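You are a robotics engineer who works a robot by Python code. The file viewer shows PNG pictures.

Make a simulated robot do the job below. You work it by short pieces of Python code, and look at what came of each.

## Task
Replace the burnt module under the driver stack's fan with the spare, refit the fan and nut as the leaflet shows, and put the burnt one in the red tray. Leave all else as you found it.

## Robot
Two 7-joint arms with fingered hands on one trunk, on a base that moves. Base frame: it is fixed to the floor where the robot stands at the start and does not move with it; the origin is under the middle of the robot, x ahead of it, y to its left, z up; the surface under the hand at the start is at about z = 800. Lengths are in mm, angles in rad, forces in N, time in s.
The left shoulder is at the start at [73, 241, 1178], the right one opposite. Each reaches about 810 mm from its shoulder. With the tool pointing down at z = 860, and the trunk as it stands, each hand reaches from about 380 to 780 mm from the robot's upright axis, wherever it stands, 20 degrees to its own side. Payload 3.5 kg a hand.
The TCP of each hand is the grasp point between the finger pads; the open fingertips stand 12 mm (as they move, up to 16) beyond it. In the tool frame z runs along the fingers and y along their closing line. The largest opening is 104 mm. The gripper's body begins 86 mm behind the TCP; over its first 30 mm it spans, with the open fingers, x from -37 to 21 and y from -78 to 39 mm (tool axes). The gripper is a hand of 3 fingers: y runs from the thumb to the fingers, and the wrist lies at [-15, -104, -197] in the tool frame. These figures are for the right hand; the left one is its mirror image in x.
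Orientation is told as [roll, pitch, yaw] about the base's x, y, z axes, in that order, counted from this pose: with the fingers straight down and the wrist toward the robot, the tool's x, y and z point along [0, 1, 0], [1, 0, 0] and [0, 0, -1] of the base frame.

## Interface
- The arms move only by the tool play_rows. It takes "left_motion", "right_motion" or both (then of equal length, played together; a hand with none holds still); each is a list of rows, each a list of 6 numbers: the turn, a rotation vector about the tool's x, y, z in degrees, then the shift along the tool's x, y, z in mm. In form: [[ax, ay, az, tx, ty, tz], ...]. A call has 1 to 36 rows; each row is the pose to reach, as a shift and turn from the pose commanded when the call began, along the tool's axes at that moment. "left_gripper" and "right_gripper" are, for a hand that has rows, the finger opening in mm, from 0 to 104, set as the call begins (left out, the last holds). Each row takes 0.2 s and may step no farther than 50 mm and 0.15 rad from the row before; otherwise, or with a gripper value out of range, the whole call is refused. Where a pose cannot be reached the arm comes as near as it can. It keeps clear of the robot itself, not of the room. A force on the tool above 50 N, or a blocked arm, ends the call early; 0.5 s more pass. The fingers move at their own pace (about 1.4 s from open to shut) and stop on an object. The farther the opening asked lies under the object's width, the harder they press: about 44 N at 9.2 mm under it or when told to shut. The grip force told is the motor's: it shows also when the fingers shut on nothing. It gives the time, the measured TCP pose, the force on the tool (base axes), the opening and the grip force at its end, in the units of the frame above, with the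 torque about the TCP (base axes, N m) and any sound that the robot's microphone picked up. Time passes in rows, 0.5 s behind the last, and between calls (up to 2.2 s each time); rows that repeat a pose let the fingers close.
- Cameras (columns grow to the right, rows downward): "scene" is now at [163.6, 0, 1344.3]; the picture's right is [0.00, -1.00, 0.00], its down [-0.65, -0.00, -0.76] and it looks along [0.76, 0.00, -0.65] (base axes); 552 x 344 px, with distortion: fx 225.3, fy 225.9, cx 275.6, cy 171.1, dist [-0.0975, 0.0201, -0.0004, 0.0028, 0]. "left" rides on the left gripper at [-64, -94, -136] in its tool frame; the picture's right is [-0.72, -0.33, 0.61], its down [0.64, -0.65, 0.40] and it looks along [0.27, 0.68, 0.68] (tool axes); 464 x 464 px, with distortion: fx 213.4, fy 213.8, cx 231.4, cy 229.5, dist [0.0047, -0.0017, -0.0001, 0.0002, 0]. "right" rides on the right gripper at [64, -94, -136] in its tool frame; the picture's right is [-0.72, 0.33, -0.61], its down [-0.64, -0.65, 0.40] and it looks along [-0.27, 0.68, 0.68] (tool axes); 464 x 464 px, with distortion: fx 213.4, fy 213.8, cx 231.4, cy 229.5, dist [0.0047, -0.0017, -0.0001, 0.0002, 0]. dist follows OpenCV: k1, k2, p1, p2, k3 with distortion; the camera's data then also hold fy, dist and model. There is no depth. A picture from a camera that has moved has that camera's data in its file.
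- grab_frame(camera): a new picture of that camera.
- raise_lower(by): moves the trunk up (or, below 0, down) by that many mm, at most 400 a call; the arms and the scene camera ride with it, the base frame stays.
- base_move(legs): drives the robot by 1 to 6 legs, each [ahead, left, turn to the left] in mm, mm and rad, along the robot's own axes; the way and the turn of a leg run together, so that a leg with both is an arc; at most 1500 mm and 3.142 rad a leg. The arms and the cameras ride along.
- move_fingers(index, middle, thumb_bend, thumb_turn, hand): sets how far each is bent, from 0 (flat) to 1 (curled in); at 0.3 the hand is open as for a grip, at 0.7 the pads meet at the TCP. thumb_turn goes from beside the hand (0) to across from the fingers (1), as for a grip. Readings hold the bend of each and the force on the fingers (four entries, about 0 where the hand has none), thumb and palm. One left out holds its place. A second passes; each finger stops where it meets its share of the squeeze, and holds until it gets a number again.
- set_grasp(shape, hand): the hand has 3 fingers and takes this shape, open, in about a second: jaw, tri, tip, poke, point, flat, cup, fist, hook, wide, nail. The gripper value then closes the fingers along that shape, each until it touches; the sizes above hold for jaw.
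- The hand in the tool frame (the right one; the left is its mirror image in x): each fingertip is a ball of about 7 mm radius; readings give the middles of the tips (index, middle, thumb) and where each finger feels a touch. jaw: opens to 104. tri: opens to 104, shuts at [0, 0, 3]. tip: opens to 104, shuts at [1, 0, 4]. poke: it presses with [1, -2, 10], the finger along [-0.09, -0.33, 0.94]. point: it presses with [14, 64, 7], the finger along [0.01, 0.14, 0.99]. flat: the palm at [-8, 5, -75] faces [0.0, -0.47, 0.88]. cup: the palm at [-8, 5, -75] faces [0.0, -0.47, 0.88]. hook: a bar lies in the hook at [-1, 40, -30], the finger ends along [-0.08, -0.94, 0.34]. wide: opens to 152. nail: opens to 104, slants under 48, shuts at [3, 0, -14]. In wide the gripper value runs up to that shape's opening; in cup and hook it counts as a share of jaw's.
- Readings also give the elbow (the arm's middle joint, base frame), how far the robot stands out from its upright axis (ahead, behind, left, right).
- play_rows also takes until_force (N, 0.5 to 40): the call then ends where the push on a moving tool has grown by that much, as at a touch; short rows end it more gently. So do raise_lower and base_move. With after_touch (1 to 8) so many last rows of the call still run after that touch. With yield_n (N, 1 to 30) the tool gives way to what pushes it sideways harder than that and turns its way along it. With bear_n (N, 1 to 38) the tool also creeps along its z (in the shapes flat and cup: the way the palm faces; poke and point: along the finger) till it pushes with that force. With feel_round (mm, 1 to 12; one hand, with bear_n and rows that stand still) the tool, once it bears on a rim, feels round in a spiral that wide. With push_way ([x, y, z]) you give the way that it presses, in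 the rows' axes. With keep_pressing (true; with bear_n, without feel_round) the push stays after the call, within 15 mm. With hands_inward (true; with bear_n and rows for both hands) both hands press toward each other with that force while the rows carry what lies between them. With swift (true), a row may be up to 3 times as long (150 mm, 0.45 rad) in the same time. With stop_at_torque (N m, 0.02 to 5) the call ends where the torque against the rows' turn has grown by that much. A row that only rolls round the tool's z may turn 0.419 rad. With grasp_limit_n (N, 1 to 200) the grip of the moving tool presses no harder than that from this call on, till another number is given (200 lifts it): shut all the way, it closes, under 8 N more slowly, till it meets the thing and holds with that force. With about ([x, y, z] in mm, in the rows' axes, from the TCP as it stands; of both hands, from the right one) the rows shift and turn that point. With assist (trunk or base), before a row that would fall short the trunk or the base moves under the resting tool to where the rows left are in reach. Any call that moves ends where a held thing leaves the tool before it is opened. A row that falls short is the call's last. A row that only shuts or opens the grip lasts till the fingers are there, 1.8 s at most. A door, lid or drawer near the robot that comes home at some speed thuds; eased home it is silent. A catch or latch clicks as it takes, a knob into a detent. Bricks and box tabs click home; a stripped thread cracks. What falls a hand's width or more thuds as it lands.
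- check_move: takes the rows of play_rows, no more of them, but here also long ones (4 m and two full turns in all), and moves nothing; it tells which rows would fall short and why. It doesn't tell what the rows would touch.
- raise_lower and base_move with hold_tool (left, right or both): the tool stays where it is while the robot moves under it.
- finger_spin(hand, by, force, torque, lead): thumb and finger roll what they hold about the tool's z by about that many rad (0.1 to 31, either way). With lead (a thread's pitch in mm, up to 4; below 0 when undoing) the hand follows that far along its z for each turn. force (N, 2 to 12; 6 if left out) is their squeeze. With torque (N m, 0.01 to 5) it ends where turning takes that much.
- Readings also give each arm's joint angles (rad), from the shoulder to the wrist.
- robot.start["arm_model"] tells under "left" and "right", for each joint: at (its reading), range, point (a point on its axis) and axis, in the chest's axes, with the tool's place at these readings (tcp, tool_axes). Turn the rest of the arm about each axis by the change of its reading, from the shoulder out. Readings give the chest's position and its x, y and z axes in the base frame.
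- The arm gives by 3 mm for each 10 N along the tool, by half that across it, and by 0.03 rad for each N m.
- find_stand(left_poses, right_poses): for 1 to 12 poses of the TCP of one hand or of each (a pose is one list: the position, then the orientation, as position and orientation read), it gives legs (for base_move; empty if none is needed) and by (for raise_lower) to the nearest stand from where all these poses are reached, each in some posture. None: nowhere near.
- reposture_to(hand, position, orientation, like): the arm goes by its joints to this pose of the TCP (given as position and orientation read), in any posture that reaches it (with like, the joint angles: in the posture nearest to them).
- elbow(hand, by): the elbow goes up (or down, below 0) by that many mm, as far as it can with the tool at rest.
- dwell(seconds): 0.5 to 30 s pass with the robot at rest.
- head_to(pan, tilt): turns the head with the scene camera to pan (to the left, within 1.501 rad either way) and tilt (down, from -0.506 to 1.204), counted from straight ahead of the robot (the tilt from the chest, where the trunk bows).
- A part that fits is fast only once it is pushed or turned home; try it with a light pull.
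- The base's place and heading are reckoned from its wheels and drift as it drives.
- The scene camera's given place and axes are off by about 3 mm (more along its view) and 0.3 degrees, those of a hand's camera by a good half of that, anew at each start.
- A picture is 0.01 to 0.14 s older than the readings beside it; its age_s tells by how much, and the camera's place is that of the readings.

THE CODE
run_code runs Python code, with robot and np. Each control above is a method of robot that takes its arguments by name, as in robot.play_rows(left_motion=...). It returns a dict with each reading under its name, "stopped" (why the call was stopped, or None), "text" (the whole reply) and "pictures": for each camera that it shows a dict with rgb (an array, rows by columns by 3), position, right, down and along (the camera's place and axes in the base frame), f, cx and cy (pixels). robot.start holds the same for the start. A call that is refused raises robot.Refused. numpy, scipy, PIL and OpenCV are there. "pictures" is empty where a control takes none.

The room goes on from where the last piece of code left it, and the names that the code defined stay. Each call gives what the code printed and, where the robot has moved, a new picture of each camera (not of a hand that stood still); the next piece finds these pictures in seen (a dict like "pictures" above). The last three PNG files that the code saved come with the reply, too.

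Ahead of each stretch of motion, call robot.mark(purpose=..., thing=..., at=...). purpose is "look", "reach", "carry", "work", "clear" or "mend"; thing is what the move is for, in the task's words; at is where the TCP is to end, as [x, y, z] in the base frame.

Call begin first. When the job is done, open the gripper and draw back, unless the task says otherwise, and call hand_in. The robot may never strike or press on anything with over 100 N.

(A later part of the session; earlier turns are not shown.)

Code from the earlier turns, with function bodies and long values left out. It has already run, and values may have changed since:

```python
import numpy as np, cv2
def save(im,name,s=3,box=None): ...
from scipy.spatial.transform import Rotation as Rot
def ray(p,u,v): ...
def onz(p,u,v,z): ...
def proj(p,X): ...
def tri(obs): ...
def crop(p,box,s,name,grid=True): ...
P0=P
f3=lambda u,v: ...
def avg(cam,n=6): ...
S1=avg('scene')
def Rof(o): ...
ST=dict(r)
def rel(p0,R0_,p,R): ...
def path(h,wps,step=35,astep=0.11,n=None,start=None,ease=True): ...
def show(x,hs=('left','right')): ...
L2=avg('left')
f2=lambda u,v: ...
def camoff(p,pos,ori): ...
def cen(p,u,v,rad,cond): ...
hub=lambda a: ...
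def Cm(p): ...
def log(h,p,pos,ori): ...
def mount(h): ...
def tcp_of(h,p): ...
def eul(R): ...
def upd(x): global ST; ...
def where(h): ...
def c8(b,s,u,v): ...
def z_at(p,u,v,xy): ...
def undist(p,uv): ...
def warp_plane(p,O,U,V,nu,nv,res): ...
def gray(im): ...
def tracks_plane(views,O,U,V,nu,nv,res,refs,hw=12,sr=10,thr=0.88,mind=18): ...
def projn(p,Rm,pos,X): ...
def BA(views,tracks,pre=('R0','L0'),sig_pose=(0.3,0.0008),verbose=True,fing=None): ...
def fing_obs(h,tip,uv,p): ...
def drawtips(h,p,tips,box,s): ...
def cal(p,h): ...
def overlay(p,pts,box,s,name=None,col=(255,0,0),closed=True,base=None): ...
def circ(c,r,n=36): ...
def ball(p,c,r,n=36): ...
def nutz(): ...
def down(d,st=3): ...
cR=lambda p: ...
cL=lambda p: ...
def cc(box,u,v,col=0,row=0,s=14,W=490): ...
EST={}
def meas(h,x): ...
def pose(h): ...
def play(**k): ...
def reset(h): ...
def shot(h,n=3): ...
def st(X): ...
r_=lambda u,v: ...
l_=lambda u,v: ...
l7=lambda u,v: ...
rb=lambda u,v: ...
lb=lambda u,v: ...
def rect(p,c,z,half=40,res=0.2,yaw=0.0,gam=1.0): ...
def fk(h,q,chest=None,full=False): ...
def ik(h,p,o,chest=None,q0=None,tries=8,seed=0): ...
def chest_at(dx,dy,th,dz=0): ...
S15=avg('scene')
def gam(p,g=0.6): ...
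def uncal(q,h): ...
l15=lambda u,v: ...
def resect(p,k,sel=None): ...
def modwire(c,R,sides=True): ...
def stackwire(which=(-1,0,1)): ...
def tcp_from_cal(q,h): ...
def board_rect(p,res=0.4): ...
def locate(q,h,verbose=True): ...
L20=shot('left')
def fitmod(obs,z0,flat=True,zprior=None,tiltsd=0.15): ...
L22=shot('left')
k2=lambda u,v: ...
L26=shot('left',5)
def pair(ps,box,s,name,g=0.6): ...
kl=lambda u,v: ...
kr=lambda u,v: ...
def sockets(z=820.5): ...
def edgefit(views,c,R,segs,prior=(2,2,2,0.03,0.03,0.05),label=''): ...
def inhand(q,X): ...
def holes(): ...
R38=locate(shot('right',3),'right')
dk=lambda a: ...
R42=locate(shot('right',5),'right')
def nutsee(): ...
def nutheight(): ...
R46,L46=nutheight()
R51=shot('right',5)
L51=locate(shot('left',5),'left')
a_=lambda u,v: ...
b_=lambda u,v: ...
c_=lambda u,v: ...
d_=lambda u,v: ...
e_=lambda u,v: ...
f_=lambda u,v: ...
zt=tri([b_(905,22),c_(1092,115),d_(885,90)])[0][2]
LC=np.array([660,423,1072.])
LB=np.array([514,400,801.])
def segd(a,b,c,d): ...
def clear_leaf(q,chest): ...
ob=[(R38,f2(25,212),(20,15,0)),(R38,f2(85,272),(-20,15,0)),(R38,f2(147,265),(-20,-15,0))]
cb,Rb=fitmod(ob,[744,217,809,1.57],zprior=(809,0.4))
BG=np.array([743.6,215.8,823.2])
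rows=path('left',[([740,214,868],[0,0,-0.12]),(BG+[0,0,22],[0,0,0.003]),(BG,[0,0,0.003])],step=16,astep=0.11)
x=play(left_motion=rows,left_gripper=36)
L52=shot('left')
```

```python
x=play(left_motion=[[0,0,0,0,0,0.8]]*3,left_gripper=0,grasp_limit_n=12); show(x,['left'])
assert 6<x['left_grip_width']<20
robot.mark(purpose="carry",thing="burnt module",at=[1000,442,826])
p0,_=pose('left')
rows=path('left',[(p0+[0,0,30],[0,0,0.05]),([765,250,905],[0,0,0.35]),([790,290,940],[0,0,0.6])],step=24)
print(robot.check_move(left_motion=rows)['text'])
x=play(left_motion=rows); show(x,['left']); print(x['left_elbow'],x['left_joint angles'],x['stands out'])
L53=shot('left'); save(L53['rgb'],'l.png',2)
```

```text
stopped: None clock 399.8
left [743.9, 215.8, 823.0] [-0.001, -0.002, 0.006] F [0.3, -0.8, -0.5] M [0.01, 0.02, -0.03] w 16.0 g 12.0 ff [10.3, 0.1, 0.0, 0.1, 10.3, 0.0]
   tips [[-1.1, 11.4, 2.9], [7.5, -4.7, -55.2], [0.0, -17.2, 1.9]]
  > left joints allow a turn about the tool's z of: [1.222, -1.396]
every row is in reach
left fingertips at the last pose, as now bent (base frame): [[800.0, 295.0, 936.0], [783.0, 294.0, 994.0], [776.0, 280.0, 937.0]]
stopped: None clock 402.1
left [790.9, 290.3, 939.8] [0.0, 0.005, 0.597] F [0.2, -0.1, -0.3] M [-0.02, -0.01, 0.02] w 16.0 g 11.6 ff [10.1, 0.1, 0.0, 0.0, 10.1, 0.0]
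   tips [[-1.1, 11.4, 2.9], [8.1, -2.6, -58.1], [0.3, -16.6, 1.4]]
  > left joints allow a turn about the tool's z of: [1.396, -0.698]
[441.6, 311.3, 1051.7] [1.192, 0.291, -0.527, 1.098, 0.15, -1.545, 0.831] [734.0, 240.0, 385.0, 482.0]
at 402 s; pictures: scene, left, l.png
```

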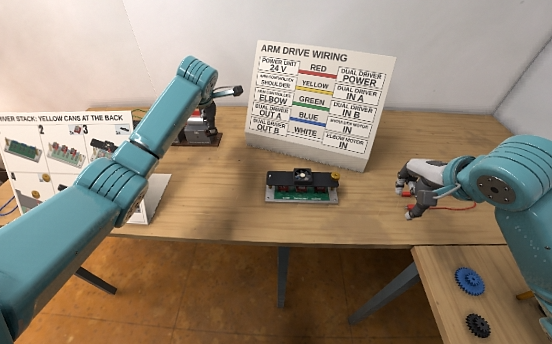

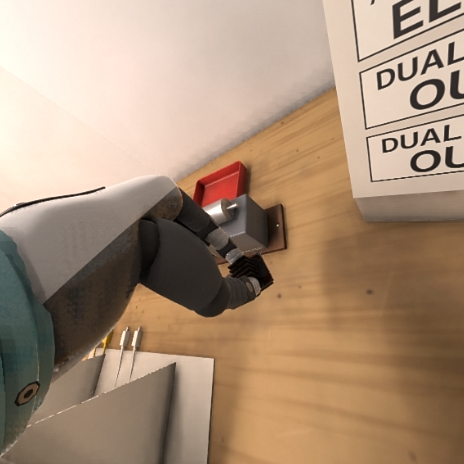

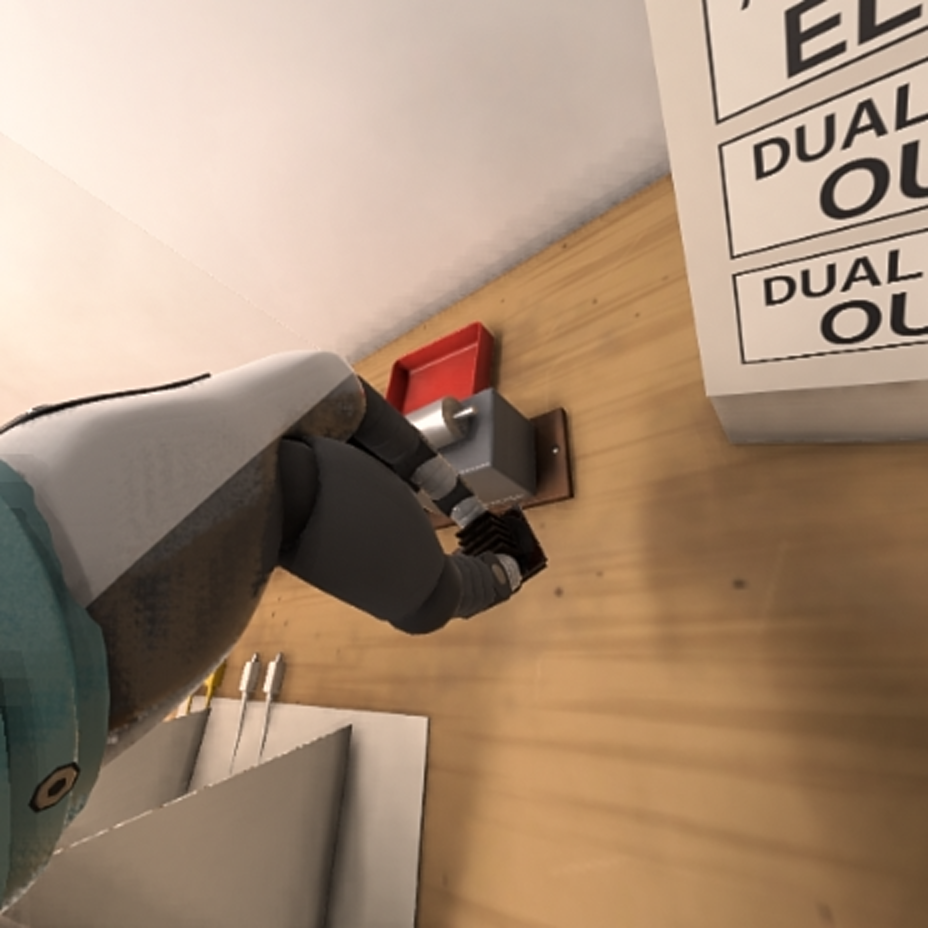

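```python
x=upd(robot.base_move(legs=[[0,0,-0.62]],hold_tool='both')); show(x); reset('left');reset('right')
print(x['robot x, y, heading'],x['left_elbow'],x['right_elbow'],x['stands out'],x['chest position'],x['left_joint angles'])
robot.mark(purpose="look",thing="table leg and base",at=list(x['left_position']))
x=upd(robot.head_to(pan=0.6,tilt=1.1))
S54=avg('scene',3); save(S54['rgb'],'s.png',3)
```

```text
stopped: None clock 407.6
left [785.5, 298.9, 938.6] [0.0, 0.0, 0.615] F [0.2, -0.1, -0.2] M [0.03, 0.01, 0.0] w 16.0 g 12.1 ff [10.2, 0.1, 0.0, 0.1, 10.2, 0.0]
   tips [[-1.1, 11.4, 2.9], [8.1, -2.6, -58.1], [-0.1, -16.8, 2.7]]
right [574.1, -205.1, 961.0] [0.003, 0.001, 0.113] F [0.1, 0.3, -0.8] M [0.0, 0.0, -0.02] w 48.5 g 0.1 ff [0.0, 0.0, 0.1, 0.0, 0.1, 0.0]
   tips [[0.4, 30.4, 4.3], [-9.2, -4.0, -47.8], [-0.4, -31.8, 3.0]]
[103.7, -3.8, -0.609] [458.1, 358.5, 1024.6] [257.6, -350.8, 1017.3] [553.0, 240.0, 684.0, 302.0] [144.0, -29.6, 1180.6] [0.093, 1.002, 0.478, 1.785, 0.452, -1.707, 0.97]
at 409 s; pictures: scene, right, left, s.png
```

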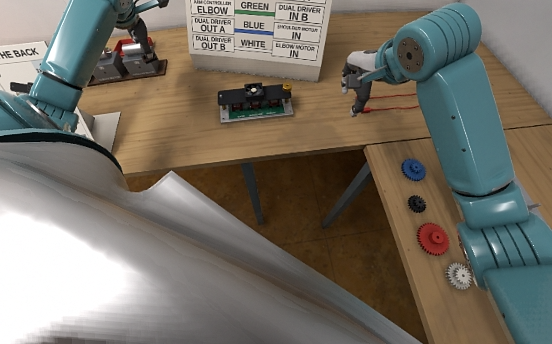

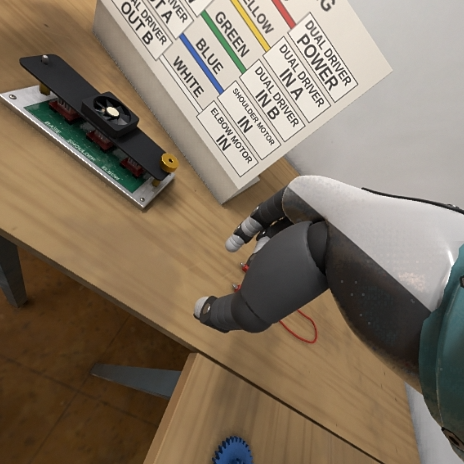

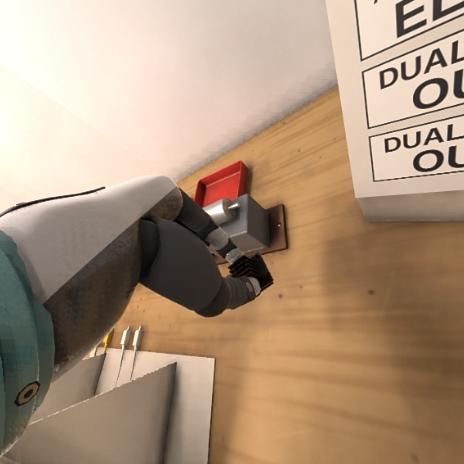

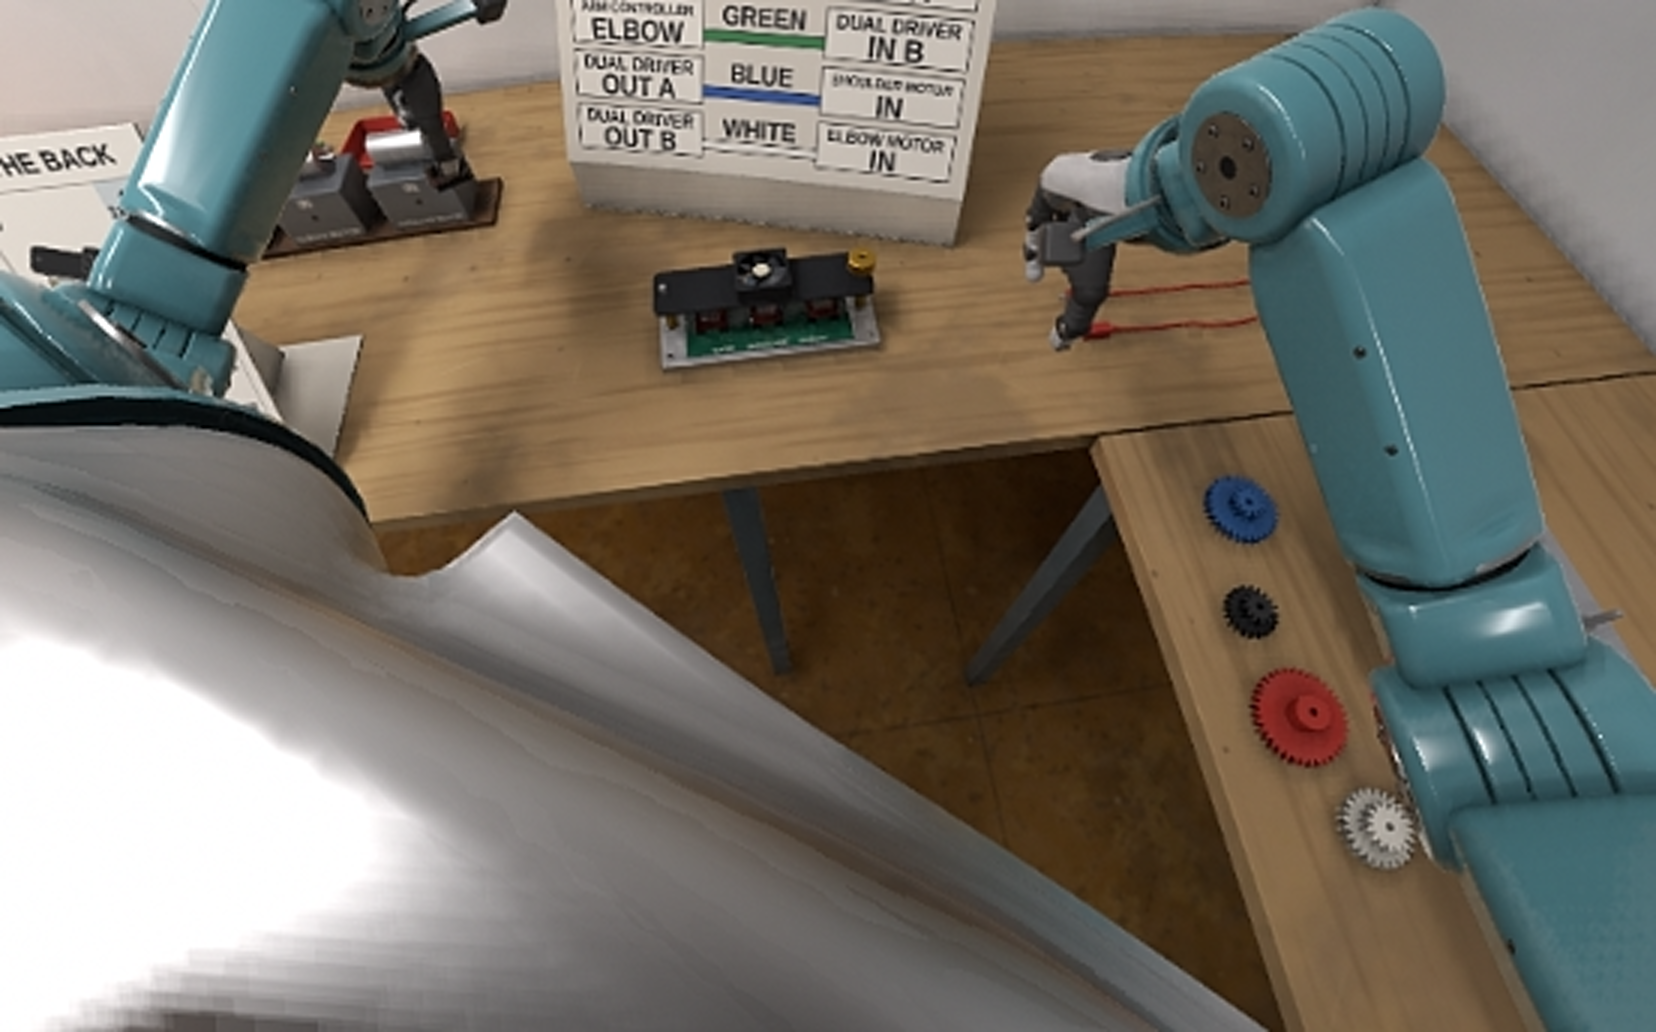

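```python
L54=shot('left',4);R54=shot('right',4)
R51c=locate(R51,'right')
# old-frame pose of the right camera now (picture is almost the same as before)
q=dict(R51c);q['rgb']=R54['rgb'];q=locate(q,'right')
pr_old,Rr_old=q['tcp'];pr_new,Rr_new=R54['tcp'];pl_old,Rl_old=L53['tcp'];pl_new,Rl_new=L54['tcp']
print(cv2.phaseCorrelate(gray(L53['rgb'])[0:260,270:464],gray(L54['rgb'])[0:260,270:464]))
dv0=(pl_old-pr_old)[:2];dv1=(pl_new-pr_new)[:2];dth=np.arctan2(dv1[1],dv1[0])-np.arctan2(dv0[1],dv0[0]);print(dth,eul(Rr_new)[2]-eul(Rr_old)[2],eul(Rl_new)[2]-eul(Rl_old)[2])
Rz=Rot.from_rotvec([0,0,dth]).as_matrix();tt=(pl_new+pr_new)/2-Rz@(pl_old+pr_old)/2;tt[2]=0
NEW=lambda X:Rz@np.array(X,float)+tt
print('tray',NEW([1000,442,826]),'leaf',NEW(LC),NEW(LB),'leg',NEW([555,28,0]),onz(S54,*f3(783,668),0),'base',NEW([100,0,0]))
b=np.array(ST['robot x, y, heading']);hd=b[2];fw=np.array([np.cos(hd),np.sin(hd),0]);lf=np.array([-np.sin(hd),np.cos(hd),0])
for z in(100,200,300,450,600,800):
    X=[onz(S54,*f3(u,v),z)-[100,0,0] for u,v in[(515,512),(750,690),(1000,848),(1260,1025)]]; print(z,[(round(a@fw),round(a@lf)) for a in X])
print(ST['head pan, tilt'],ST['stands out'])
```

```text
locate right 26 [-0.89 -1.05  0.59  0.19  0.38  0.47] rms 0.21 tcp [ 569.27 -215.54  960.51] stack [-155.47 -197.98  960.51] [  1.9   1.2 100.9]
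locate right 26 [ 1.22  0.52  0.03  1.19 -0.33 -0.72] rms 0.22 tcp [ 570.5  -214.94  960.51] stack [-154.18 -197.53  960.51] [  3.1   0.7 100.2]
((3.276376761814518, -0.7501038201291976), 0.8142349141438802)
0.015729648689244202 0.012520397262973604 0.017018800596439787
tray [993.4  456.36 826.  ] leaf [ 653.74  432.02 1072.  ] [508.12 406.72 801.  ] leg [554.97  35.41   0.  ] [562.68  40.84   0.  ] base [100.47   0.26   0.  ]
100 [(280, 926), (273, 303), (295, -195), (290, -663)]
200 [(268, 853), (261, 281), (282, -176), (277, -606)]
300 [(256, 780), (249, 259), (268, -157), (264, -548)]
450 [(237, 670), (232, 226), (248, -128), (244, -462)]
600 [(219, 560), (214, 193), (228, -100), (225, -376)]
800 [(194, 413), (191, 149), (201, -62), (198, -261)]
[0.599, 1.098] [553.0, 240.0, 684.0, 301.0]
at 409 s; pictures: none, as the robot has not moved
```

```python
LC=NEW([660,423,1072.]);LB=NEW([514,400,801.]); 
robot.mark(purpose="carry",thing="burnt module",at=[992,456,826])
x=upd(robot.elbow(hand='left',by=-65)); print(x['stopped'],x['left_elbow'],x['left_joint angles'],x['left_position']); reset('left')
rows=path('left',[([835,350,952],[0,0,0.615]),([897,405,955],[0,0,0.615])],step=24)
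print(robot.check_move(left_motion=rows)['text'])
x=play(left_motion=rows); show(x,['left']); print(x['left_elbow'],x['left_joint angles'],clear_leaf(x['left_joint angles'],None))
x=upd(robot.head_to(pan=0.95,tilt=0.6))
S55=avg('scene',3); L55=shot('left'); save(S55['rgb'],'s.png',3); save(L55['rgb'],'l.png',2)
```

```text
None [471.4, 281.9, 966.3] [0.377, 0.681, 0.597, 1.785, 0.084, -1.812, 0.579] [785.6, 298.5, 938.6]
every row is in reach
left fingertips at the last pose, as now bent (base frame): [[909.0, 411.0, 952.0], [891.0, 410.0, 1014.0], [885.0, 398.0, 954.0]]
stopped: None clock 412.1
left [897.8, 404.5, 957.6] [0.003, 0.003, 0.614] F [0.1, 0.3, 0.0] M [-0.01, 0.0, 0.0] w 13.8 g 12.3 ff [10.3, 0.0, 0.1, 0.0, 10.2, 0.0]
   tips [[-1.7, 12.5, 4.3], [8.1, -2.6, -58.1], [-1.0, -15.6, 2.3]]
  > left joints allow a turn about the tool's z of: [0.873, -0.698]
[545.5, 289.5, 1072.1] [0.853, 0.958, 0.38, 0.911, 0.131, -1.374, 0.379] (115, array([ 545.,  293., 1069.]))
at 413 s; pictures: scene, left, s.png, l.png
```

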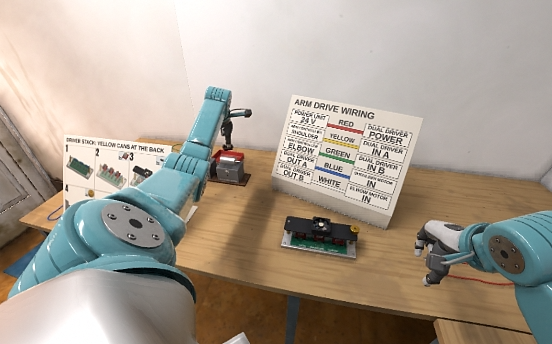

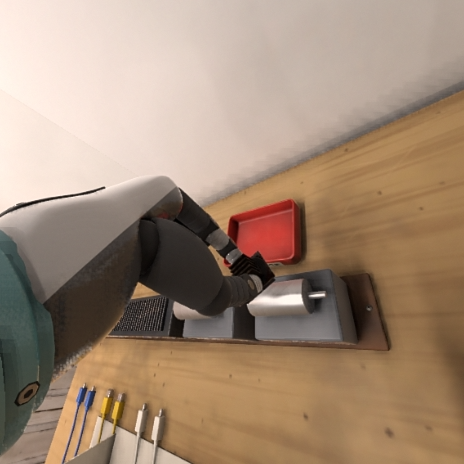

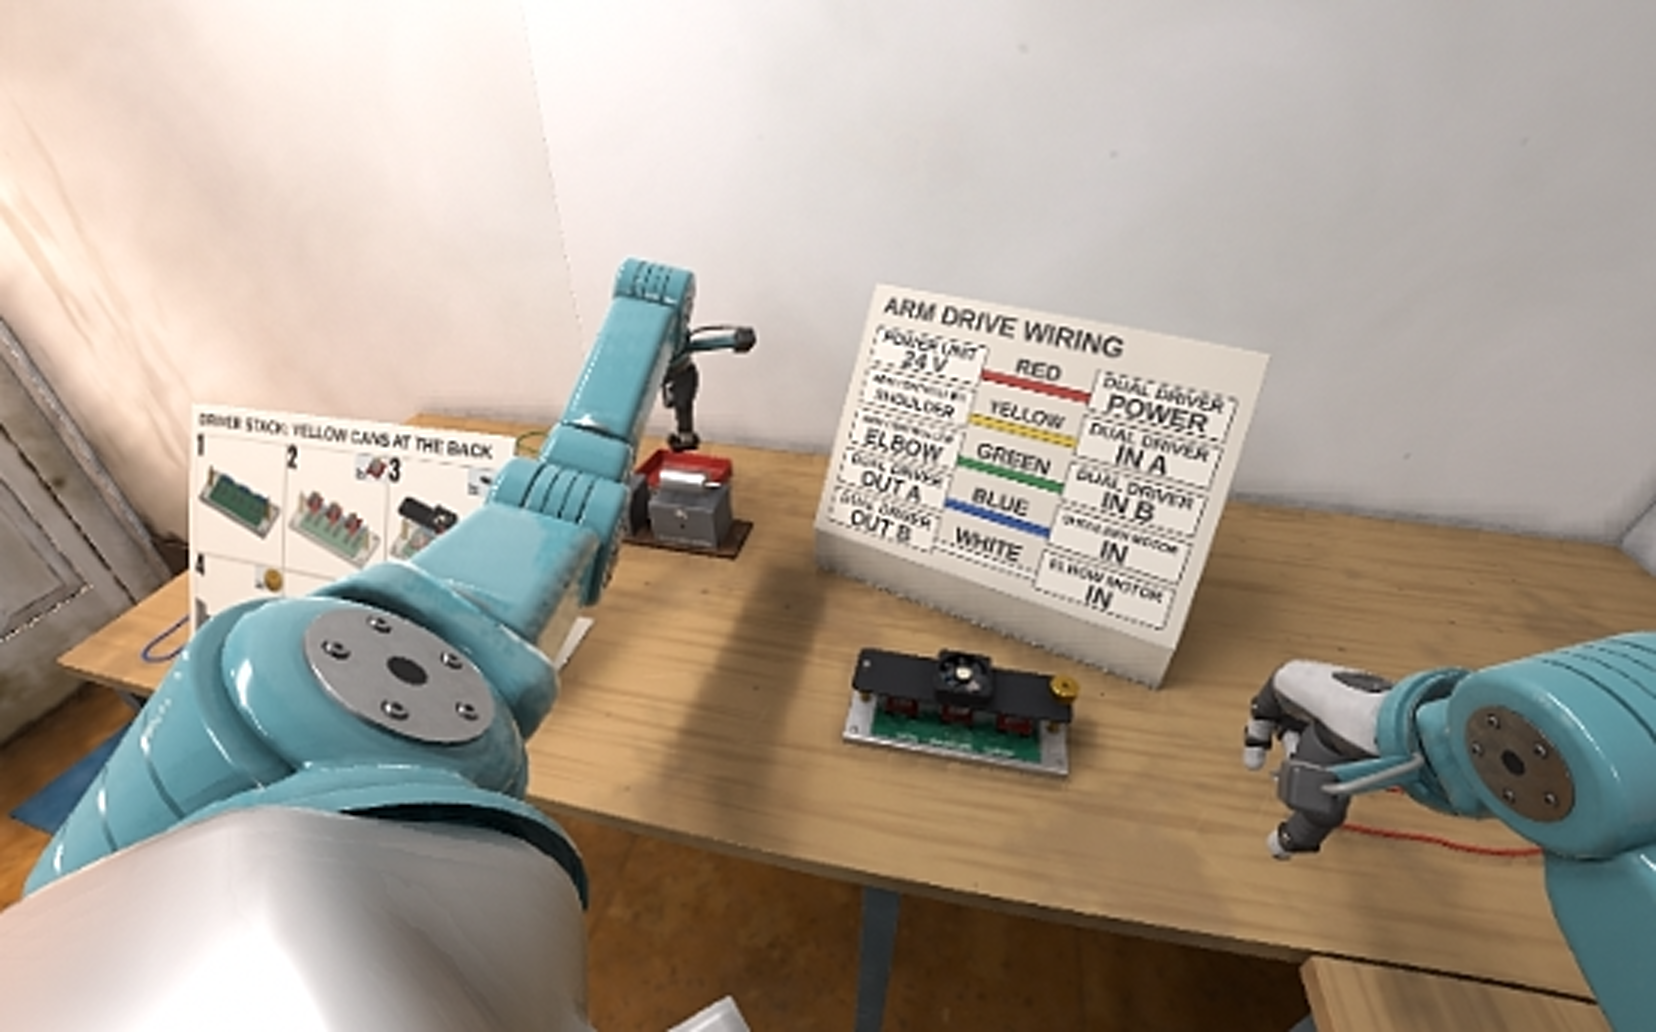

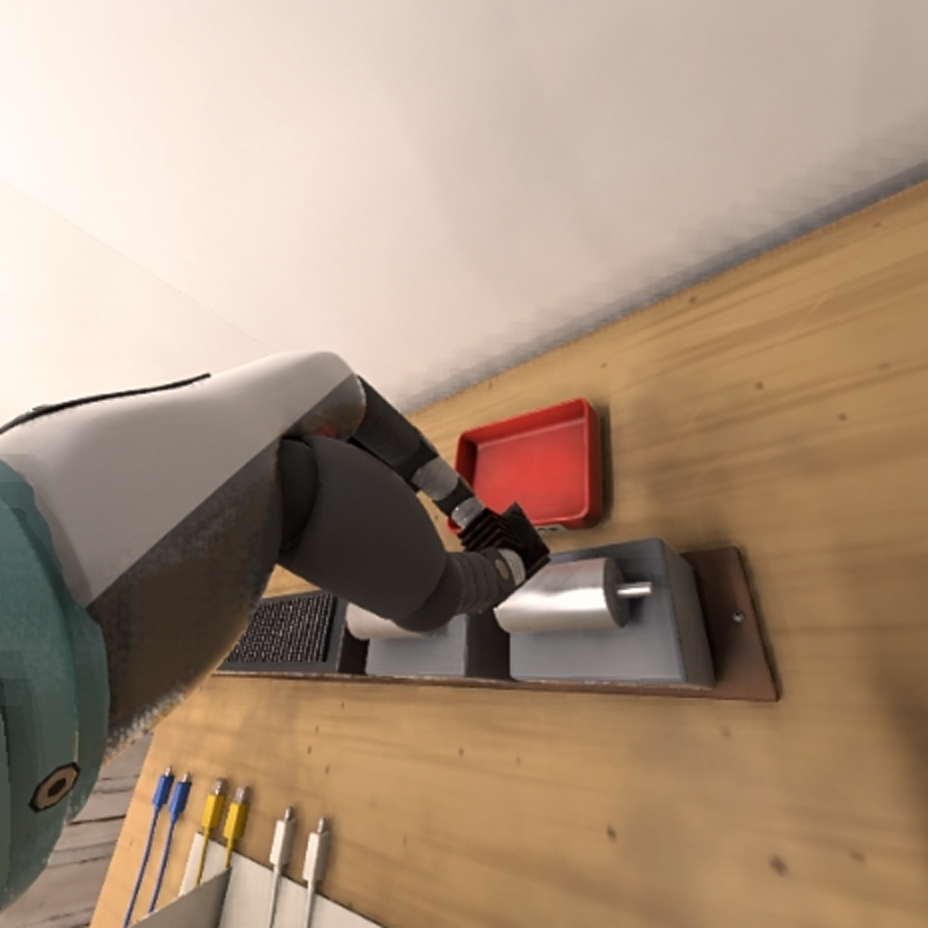

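```python
print(tri([(L55,*f2(587,397)),(L54,*f2(482,321))]),tri([(L55,*f2(458,432)),(L54,*f2(394,362))]))
print([onz(L55,*f2(u,v),828) for u,v in[(587,397),(458,432),(590,520),(447,526)]])
print('motor',[onz(L55,*f2(u,v),z) for u,v,z in[(620,592,887),(652,589,887),(662,539,868),(500,615,890)]])
hd=-0.612;fw=np.array([np.cos(hd),np.sin(hd),0]);lf=np.array([-np.sin(hd),np.cos(hd),0])
dd=np.array([98,28,0.]); leg=[float(dd@fw),float(dd@lf),0.0]; print(leg)
t0=ST['clock']
x=upd(robot.base_move(legs=[leg])); show(x); reset('left');reset('right')
print('took',x['clock']-t0,x['robot x, y, heading'],x['left_elbow'],x['right_elbow'],clear_leaf(x['left_joint angles'],None))
L56=shot('left');S56=avg('scene',3); save(L56['rgb'],'l.png',2);save(S56['rgb'],'s.png',2)
```

```text
(array([1044.96,  420.51,  829.17]), [0.6, 0.6]) (array([1043.05,  551.69,  826.87]), [1.3, 1.3])
[array([1046.32,  420.63,  828.  ]), array([1043.  ,  549.53,  828.  ]), array([947.5 , 415.11, 828.  ]), array([950.04, 543.1 , 828.  ])]
motor [array([891.42, 373.37, 887.  ]), array([893.33, 359.21, 887.  ]), array([921.36, 359.4 , 868.  ]), array([876.18, 436.27, 890.  ])]
[64.12690608992845, 79.21956775528062, 0.0]
stopped: None clock 415.2
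left [993.9, 434.2, 957.3] [0.003, 0.001, 0.616] F [0.4, 1.3, -0.1] M [0.0, 0.0, 0.02] w 14.3 g 12.2 ff [10.3, 0.1, 0.1, 0.0, 10.3, 0.0]
   tips [[-0.9, 11.3, 3.8], [8.1, -2.6, -58.1], [0.1, -16.3, 3.0]]
right [670.1, -177.0, 960.5] [0.003, 0.001, 0.113] F [0.4, 0.8, -0.4] M [0.03, 0.03, 0.0] w 48.5 g 0.0 ff [0.1, 0.1, 0.0, 0.0, 0.0, 0.0]
   tips [[0.4, 30.4, 4.3], [-9.2, -4.0, -47.8], [-0.4, -31.8, 3.0]]
took 1.8000000000000114 [199.9, 26.4, -0.607] [642.3, 318.5, 1068.8] [354.5, -317.2, 1020.8] (105, array([ 641.,  321., 1069.]))
at 415 s; pictures: scene, right, left, l.png, s.png
```

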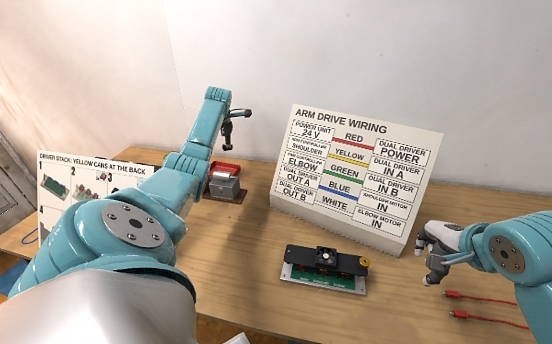

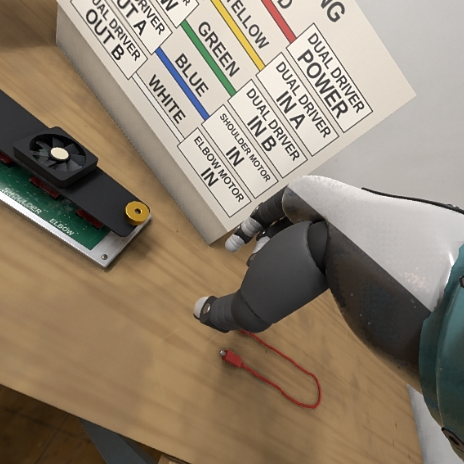

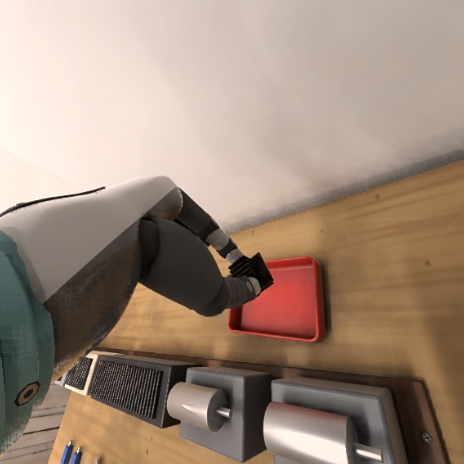

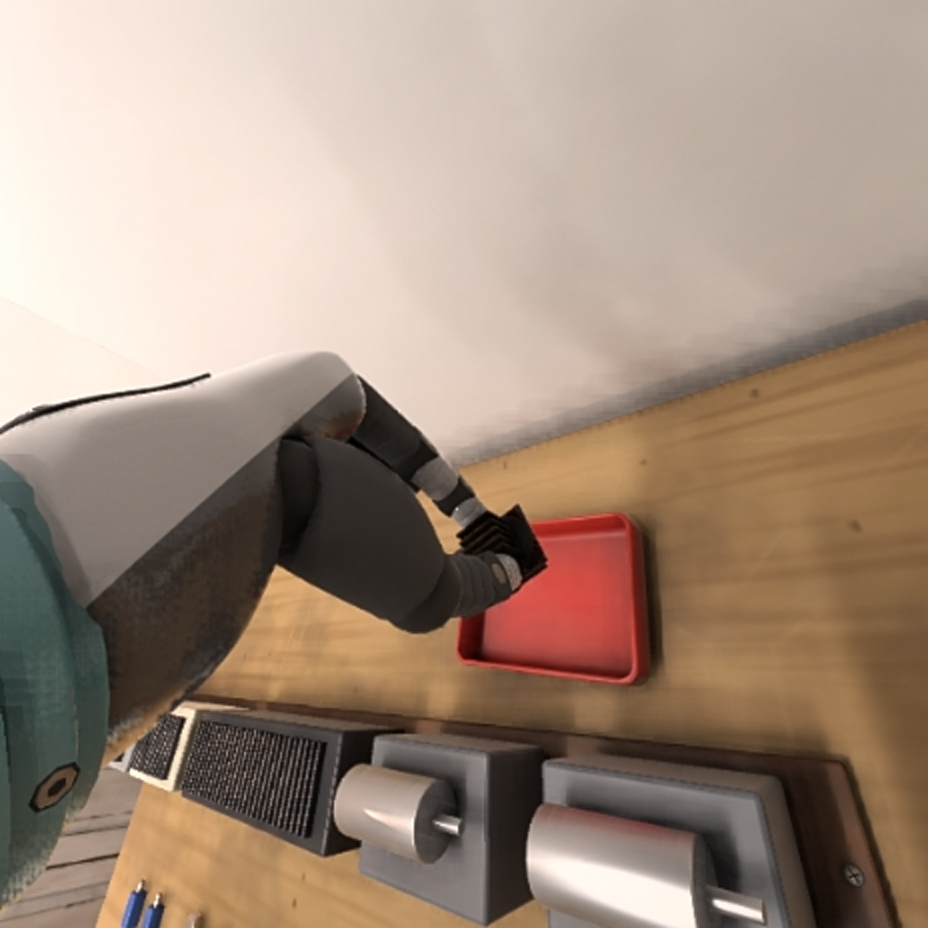

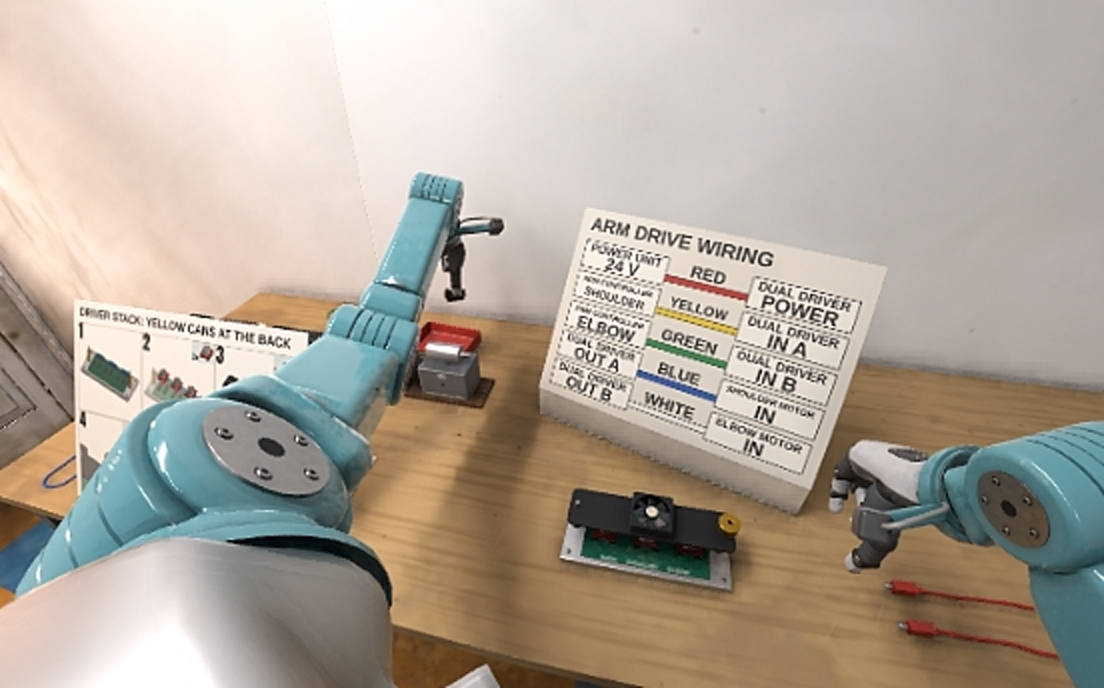

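```python
print([onz(L56,*f2(u,v),828) for u,v in[(634,513),(645,686),(456,665)]],[onz(L56,*f2(u,v),868) for u,v in[(778,776),(545,757)]],onz(L56,*f2(760,910),887))
TT=np.array([990,456,825.])
rows=path('left',[([992,452,900],[0,0,0.615]),(TT+[0,0,35],[0,-0.03,0.615]),(TT+[0,0,12],[0,-0.03,0.615])],step=20)
print(robot.check_move(left_motion=rows+[list(np.array(rows[-1])+[0,0,0,0,0,16])])['text'])
for z in(900,860,822):
    e,m,q=ik('left',np.array([990,456,z]),[0,-0.03,0.615],tries=1); print(z,e,m,q,clear_leaf(q,None))
```

```text
[array([1047.72,  416.63,  828.  ]), array([950.64, 411.97, 828.  ]), array([942.92, 542.68, 828.  ])] [array([929.15, 352.95, 868.  ]), array([912.5 , 446.92, 868.  ])] [894.1  359.86 887.  ]
every row is in reach
left fingertips at the last pose, as now bent (base frame): [[1000.0, 462.0, 816.0], [981.0, 460.0, 878.0], [977.0, 447.0, 816.0]]
900 0.0 0.8 [ 0.74  0.89  0.55  0.87  0.06 -1.21  0.33] (103, array([ 630.,  317., 1044.]))
860 0.0 0.75 [ 0.71  0.87  0.54  0.78  0.07 -1.09  0.35] (105, array([ 627.,  315., 1036.]))
822 0.0 0.62 [ 0.72  0.85  0.51  0.65  0.06 -0.96  0.37] (109, array([ 628.,  310., 1034.]))
at 415 s; pictures: scene
```

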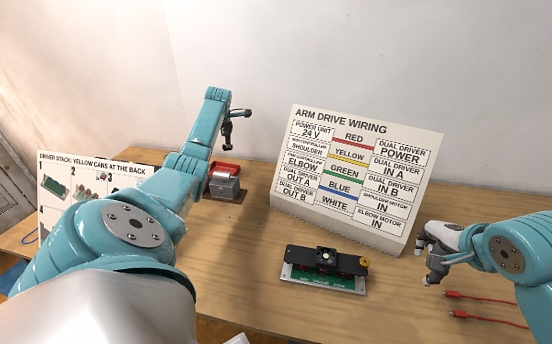

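```python
TT=np.array([995,457,825.])
rows=path('left',[([995,453,905],[0,0,0.615]),(TT+[0,0,40],[0,-0.01,0.615]),(TT+[0,0,13],[0,-0.01,0.615])],step=20)
c=robot.check_move(left_motion=rows+[list(np.array(rows[-1])+[0,0,0,0,0,18])])['text']; print(c); assert c.startswith('every row')
x=play(left_motion=rows); show(x,['left']); print(x['left_elbow']); assert x['stopped'] is None
x=play(left_motion=down(20,2),until_force=2.5); show(x,['left'])
L57=shot('left'); save(L57['rgb'],'l.png',2)
```

```text
every row is in reach
left fingertips at the last pose, as now bent (base frame): [[1005.0, 463.0, 815.0], [987.0, 462.0, 877.0], [982.0, 448.0, 816.0]]
stopped: None clock 417.2
left [994.5, 456.0, 836.3] [-0.002, -0.007, 0.616] F [0.5, -0.2, -1.0] M [-0.03, 0.02, 0.0] w 14.3 g 11.9 ff [10.4, 0.1, 0.0, 0.0, 10.3, 0.0]
   tips [[-0.9, 11.3, 3.8], [8.1, -2.6, -58.1], [0.1, -16.3, 3.0]]
  > left joints allow a turn about the tool's z of: [0.349, -0.349]
[636.1, 316.1, 1049.7]
stopped: stopped in row 8 (left hand): the force on the tool changed by as much as was asked; the commanded pose now lies on the row's line, as far along as the tool got clock 419.2
left [995.1, 458.4, 827.1] [-0.002, -0.007, 0.616] F [0.5, -0.2, 0.5] M [0.0, 0.01, -0.05] w 14.5 g 12.1 ff [10.9, 0.0, 0.1, 0.0, 10.8, 0.0]
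   tips [[-0.9, 11.3, 3.8], [8.1, -2.6, -58.1], [-0.2, -15.8, 3.3]]
  > left joints allow a turn about the tool's z of: [0.349, -0.349]
  > stopped in row 8 (left hand): the force on the tool changed by as much as was asked; the commanded pose now lies on the row's line, as far along as the tool got
at 419 s; pictures: scene, left, l.png
```

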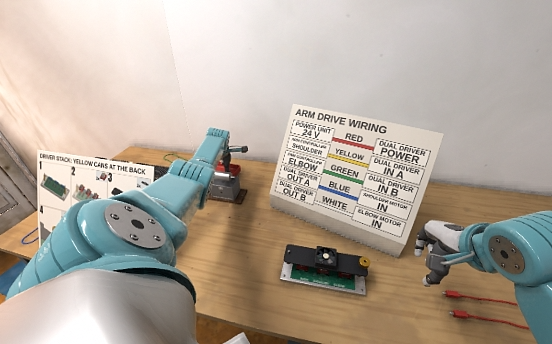

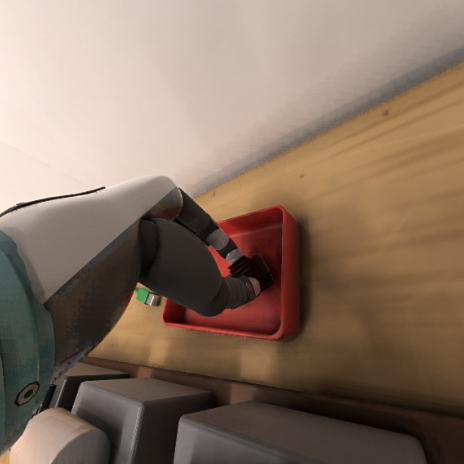

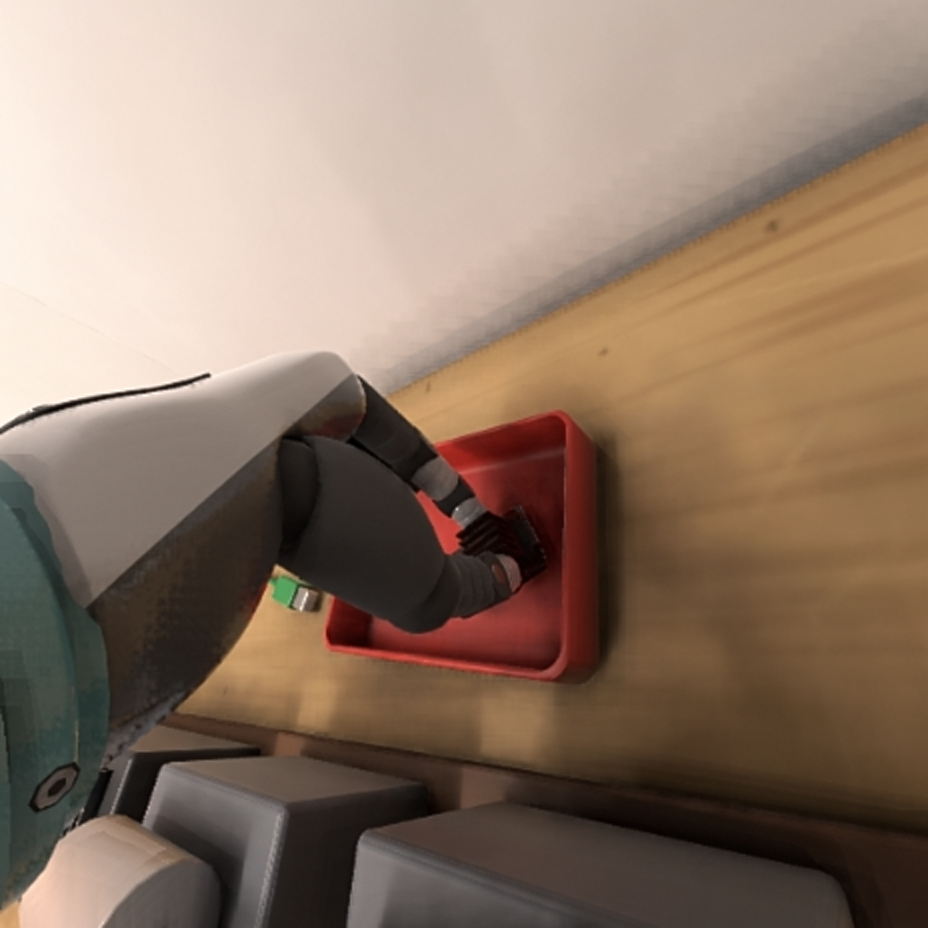

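```python
robot.mark(purpose="clear",thing="burnt module",at=[990,434,958])
p0,Rr=pose('left');o=eul(Rr)
rows=[[0]*6,[0]*6]+path('left',[(p0+[0,0,70],o),([990,434,958],[0,0,0.615])],step=20)
x=play(left_motion=rows,left_gripper=34); show(x,['left']); print(x['left_elbow'])
L58=shot('left'); save(L58['rgb'],'l.png',2)
```

```text
stopped: None clock 422.8
left [990.4, 433.2, 956.9] [-0.002, -0.009, 0.616] F [-0.6, -0.1, -0.3] M [0.02, -0.04, 0.01] w 33.8 g 0.1 ff [0.0, 0.0, 0.0, 0.1, 0.0, 0.0]
   tips [[0.0, 24.4, 3.8], [8.5, -4.1, -47.1], [0.2, -24.7, 2.9]]
  > left joints allow a turn about the tool's z of: [0.873, -0.698]
[637.8, 323.4, 1063.5]
at 423 s; pictures: scene, left, l.png
```

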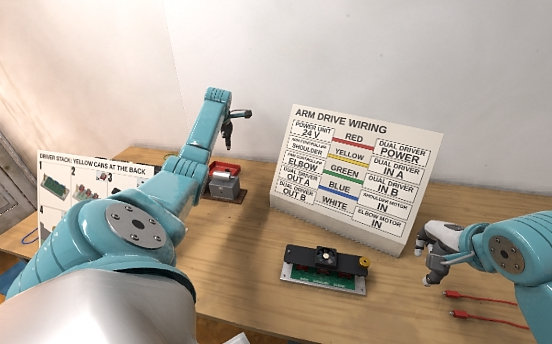

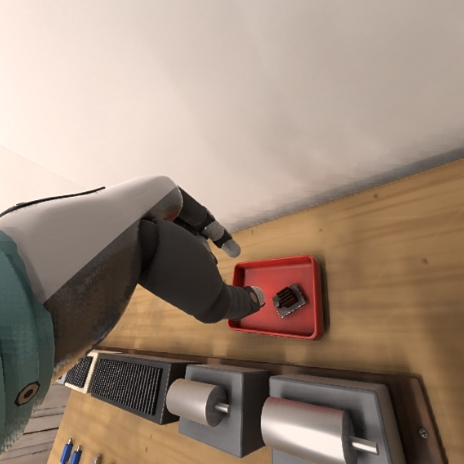

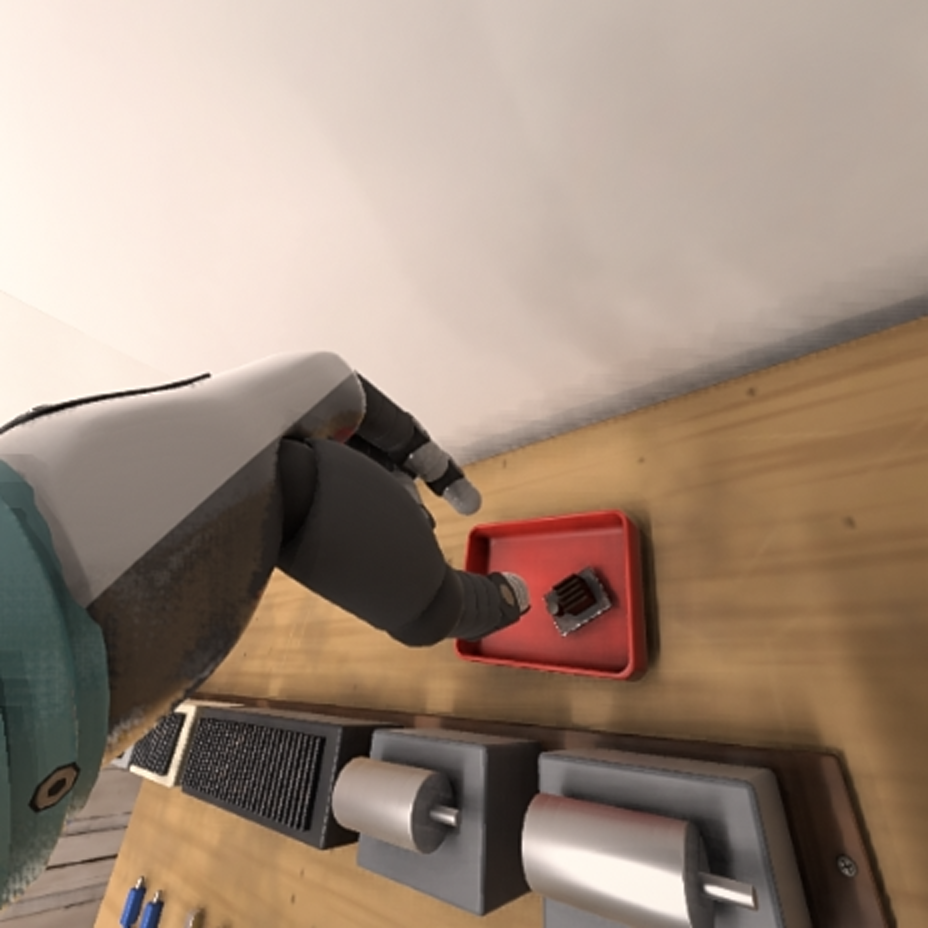

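```python
robot.mark(purpose="clear", thing="red tray", at=[892,404,957])
r=robot.base_move(legs=[[-64.1,-79.2,0]])
upd(r)
print(r['text'][:2500])
reset('left');reset('right')
print(pose('left'),pose('right'))
```

```text
clock: 424.4
left_position: [891.8, 403.0, 955.8]
left_orientation: [0.001, -0.002, 0.613]
left_force: [-0.3, -0.5, -0.6]
left_moment: [0.02, 0.02, 0.02]
left_grip_width: 33.8
left_grasp_force: 0.1
left_shape: tip
left_bend: [0.56, 0.93, 0.57, 1.0]
left_finger forces: [0.0, 0.0, 0.0, 0.0, 0.0, 0.1]
left_fingertips: [[0.0, 24.4, 3.8], [8.5, -4.1, -47.1], [0.2, -24.7, 2.9]]
left_joint angles: [0.812, 0.949, 0.403, 0.962, 0.136, -1.393, 0.391]
left_elbow: [542.1, 294.5, 1061.8]
right_position: [572.6, -205.5, 961.4]
right_orientation: [0.003, 0.001, 0.113]
right_force: [0.2, 0.6, 0.2]
right_moment: [0.0, 0.01, -0.01]
right_grip_width: 48.5
right_grasp_force: 0.1
right_shape: tip
right_bend: [0.51, 0.93, 0.52, 1.0]
right_finger forces: [0.0, 0.1, 0.0, 0.1, 0.0, 0.0]
right_fingertips: [[0.4, 30.4, 4.3], [-9.2, -4.0, -47.8], [-0.4, -31.8, 3.0]]
right_joint angles: [1.1, -0.07, -0.883, 1.583, 0.541, -1.567, 0.384]
right_elbow: [253.9, -348.5, 1022.3]
trunk travel left (down, up): [-276.0, 479.0]
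robot x, y, heading: [96.0, 3.4, -0.603]
stands out: [553.0, 240.0, 830.0, 301.0]
chest position: [142.8, -30.5, 1182.2]
chest axes: [[0.8135, -0.5624, -0.1481], [0.5686, 0.8226, -0.0004], [0.122, -0.0839, 0.989]]
head pan, tilt: [0.949, 0.602]
(array([892.41, 404.15, 955.96]), array([[-0.58,  0.82,  0.  ],
       [ 0.82,  0.58,  0.  ],
       [ 0.  ,  0.  , -1.  ]])) (array([ 573.03, -205.17,  960.72]), array([[-0.11,  0.99, -0.  ],
       [ 0.99,  0.11,  0.  ],
       [ 0.  , -0.  , -1.  ]]))
at 424 s; pictures: scene, right, left
```

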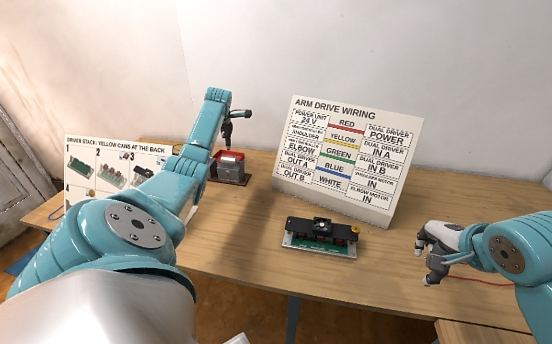

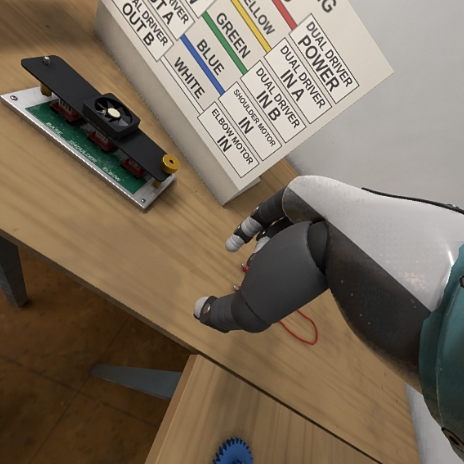

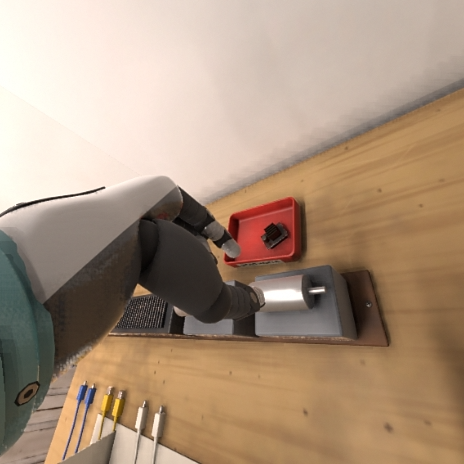

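```python
from PIL import Image
def grabs(cam,n=6):
    ims=[]
    for i in range(n):
        g=robot.grab_frame(camera=cam)
        ims.append(g['pictures'][cam]['rgb'].astype(float))
    return np.mean(ims,0).astype(np.uint8)
S=grabs('scene');R=grabs('right');L=grabs('left')
Image.fromarray(S).resize((552*3,344*3),Image.LANCZOS).save('fin_scene.png')
Image.fromarray(R[30:230,0:200]).resize((1000,1000),Image.LANCZOS).save('fin_right.png')
Image.fromarray(L[180:290,210:320]).resize((880,880),Image.LANCZOS).save('fin_left.png')
```

```text
at 424 s; pictures: fin_scene.png, fin_right.png, fin_left.png
```

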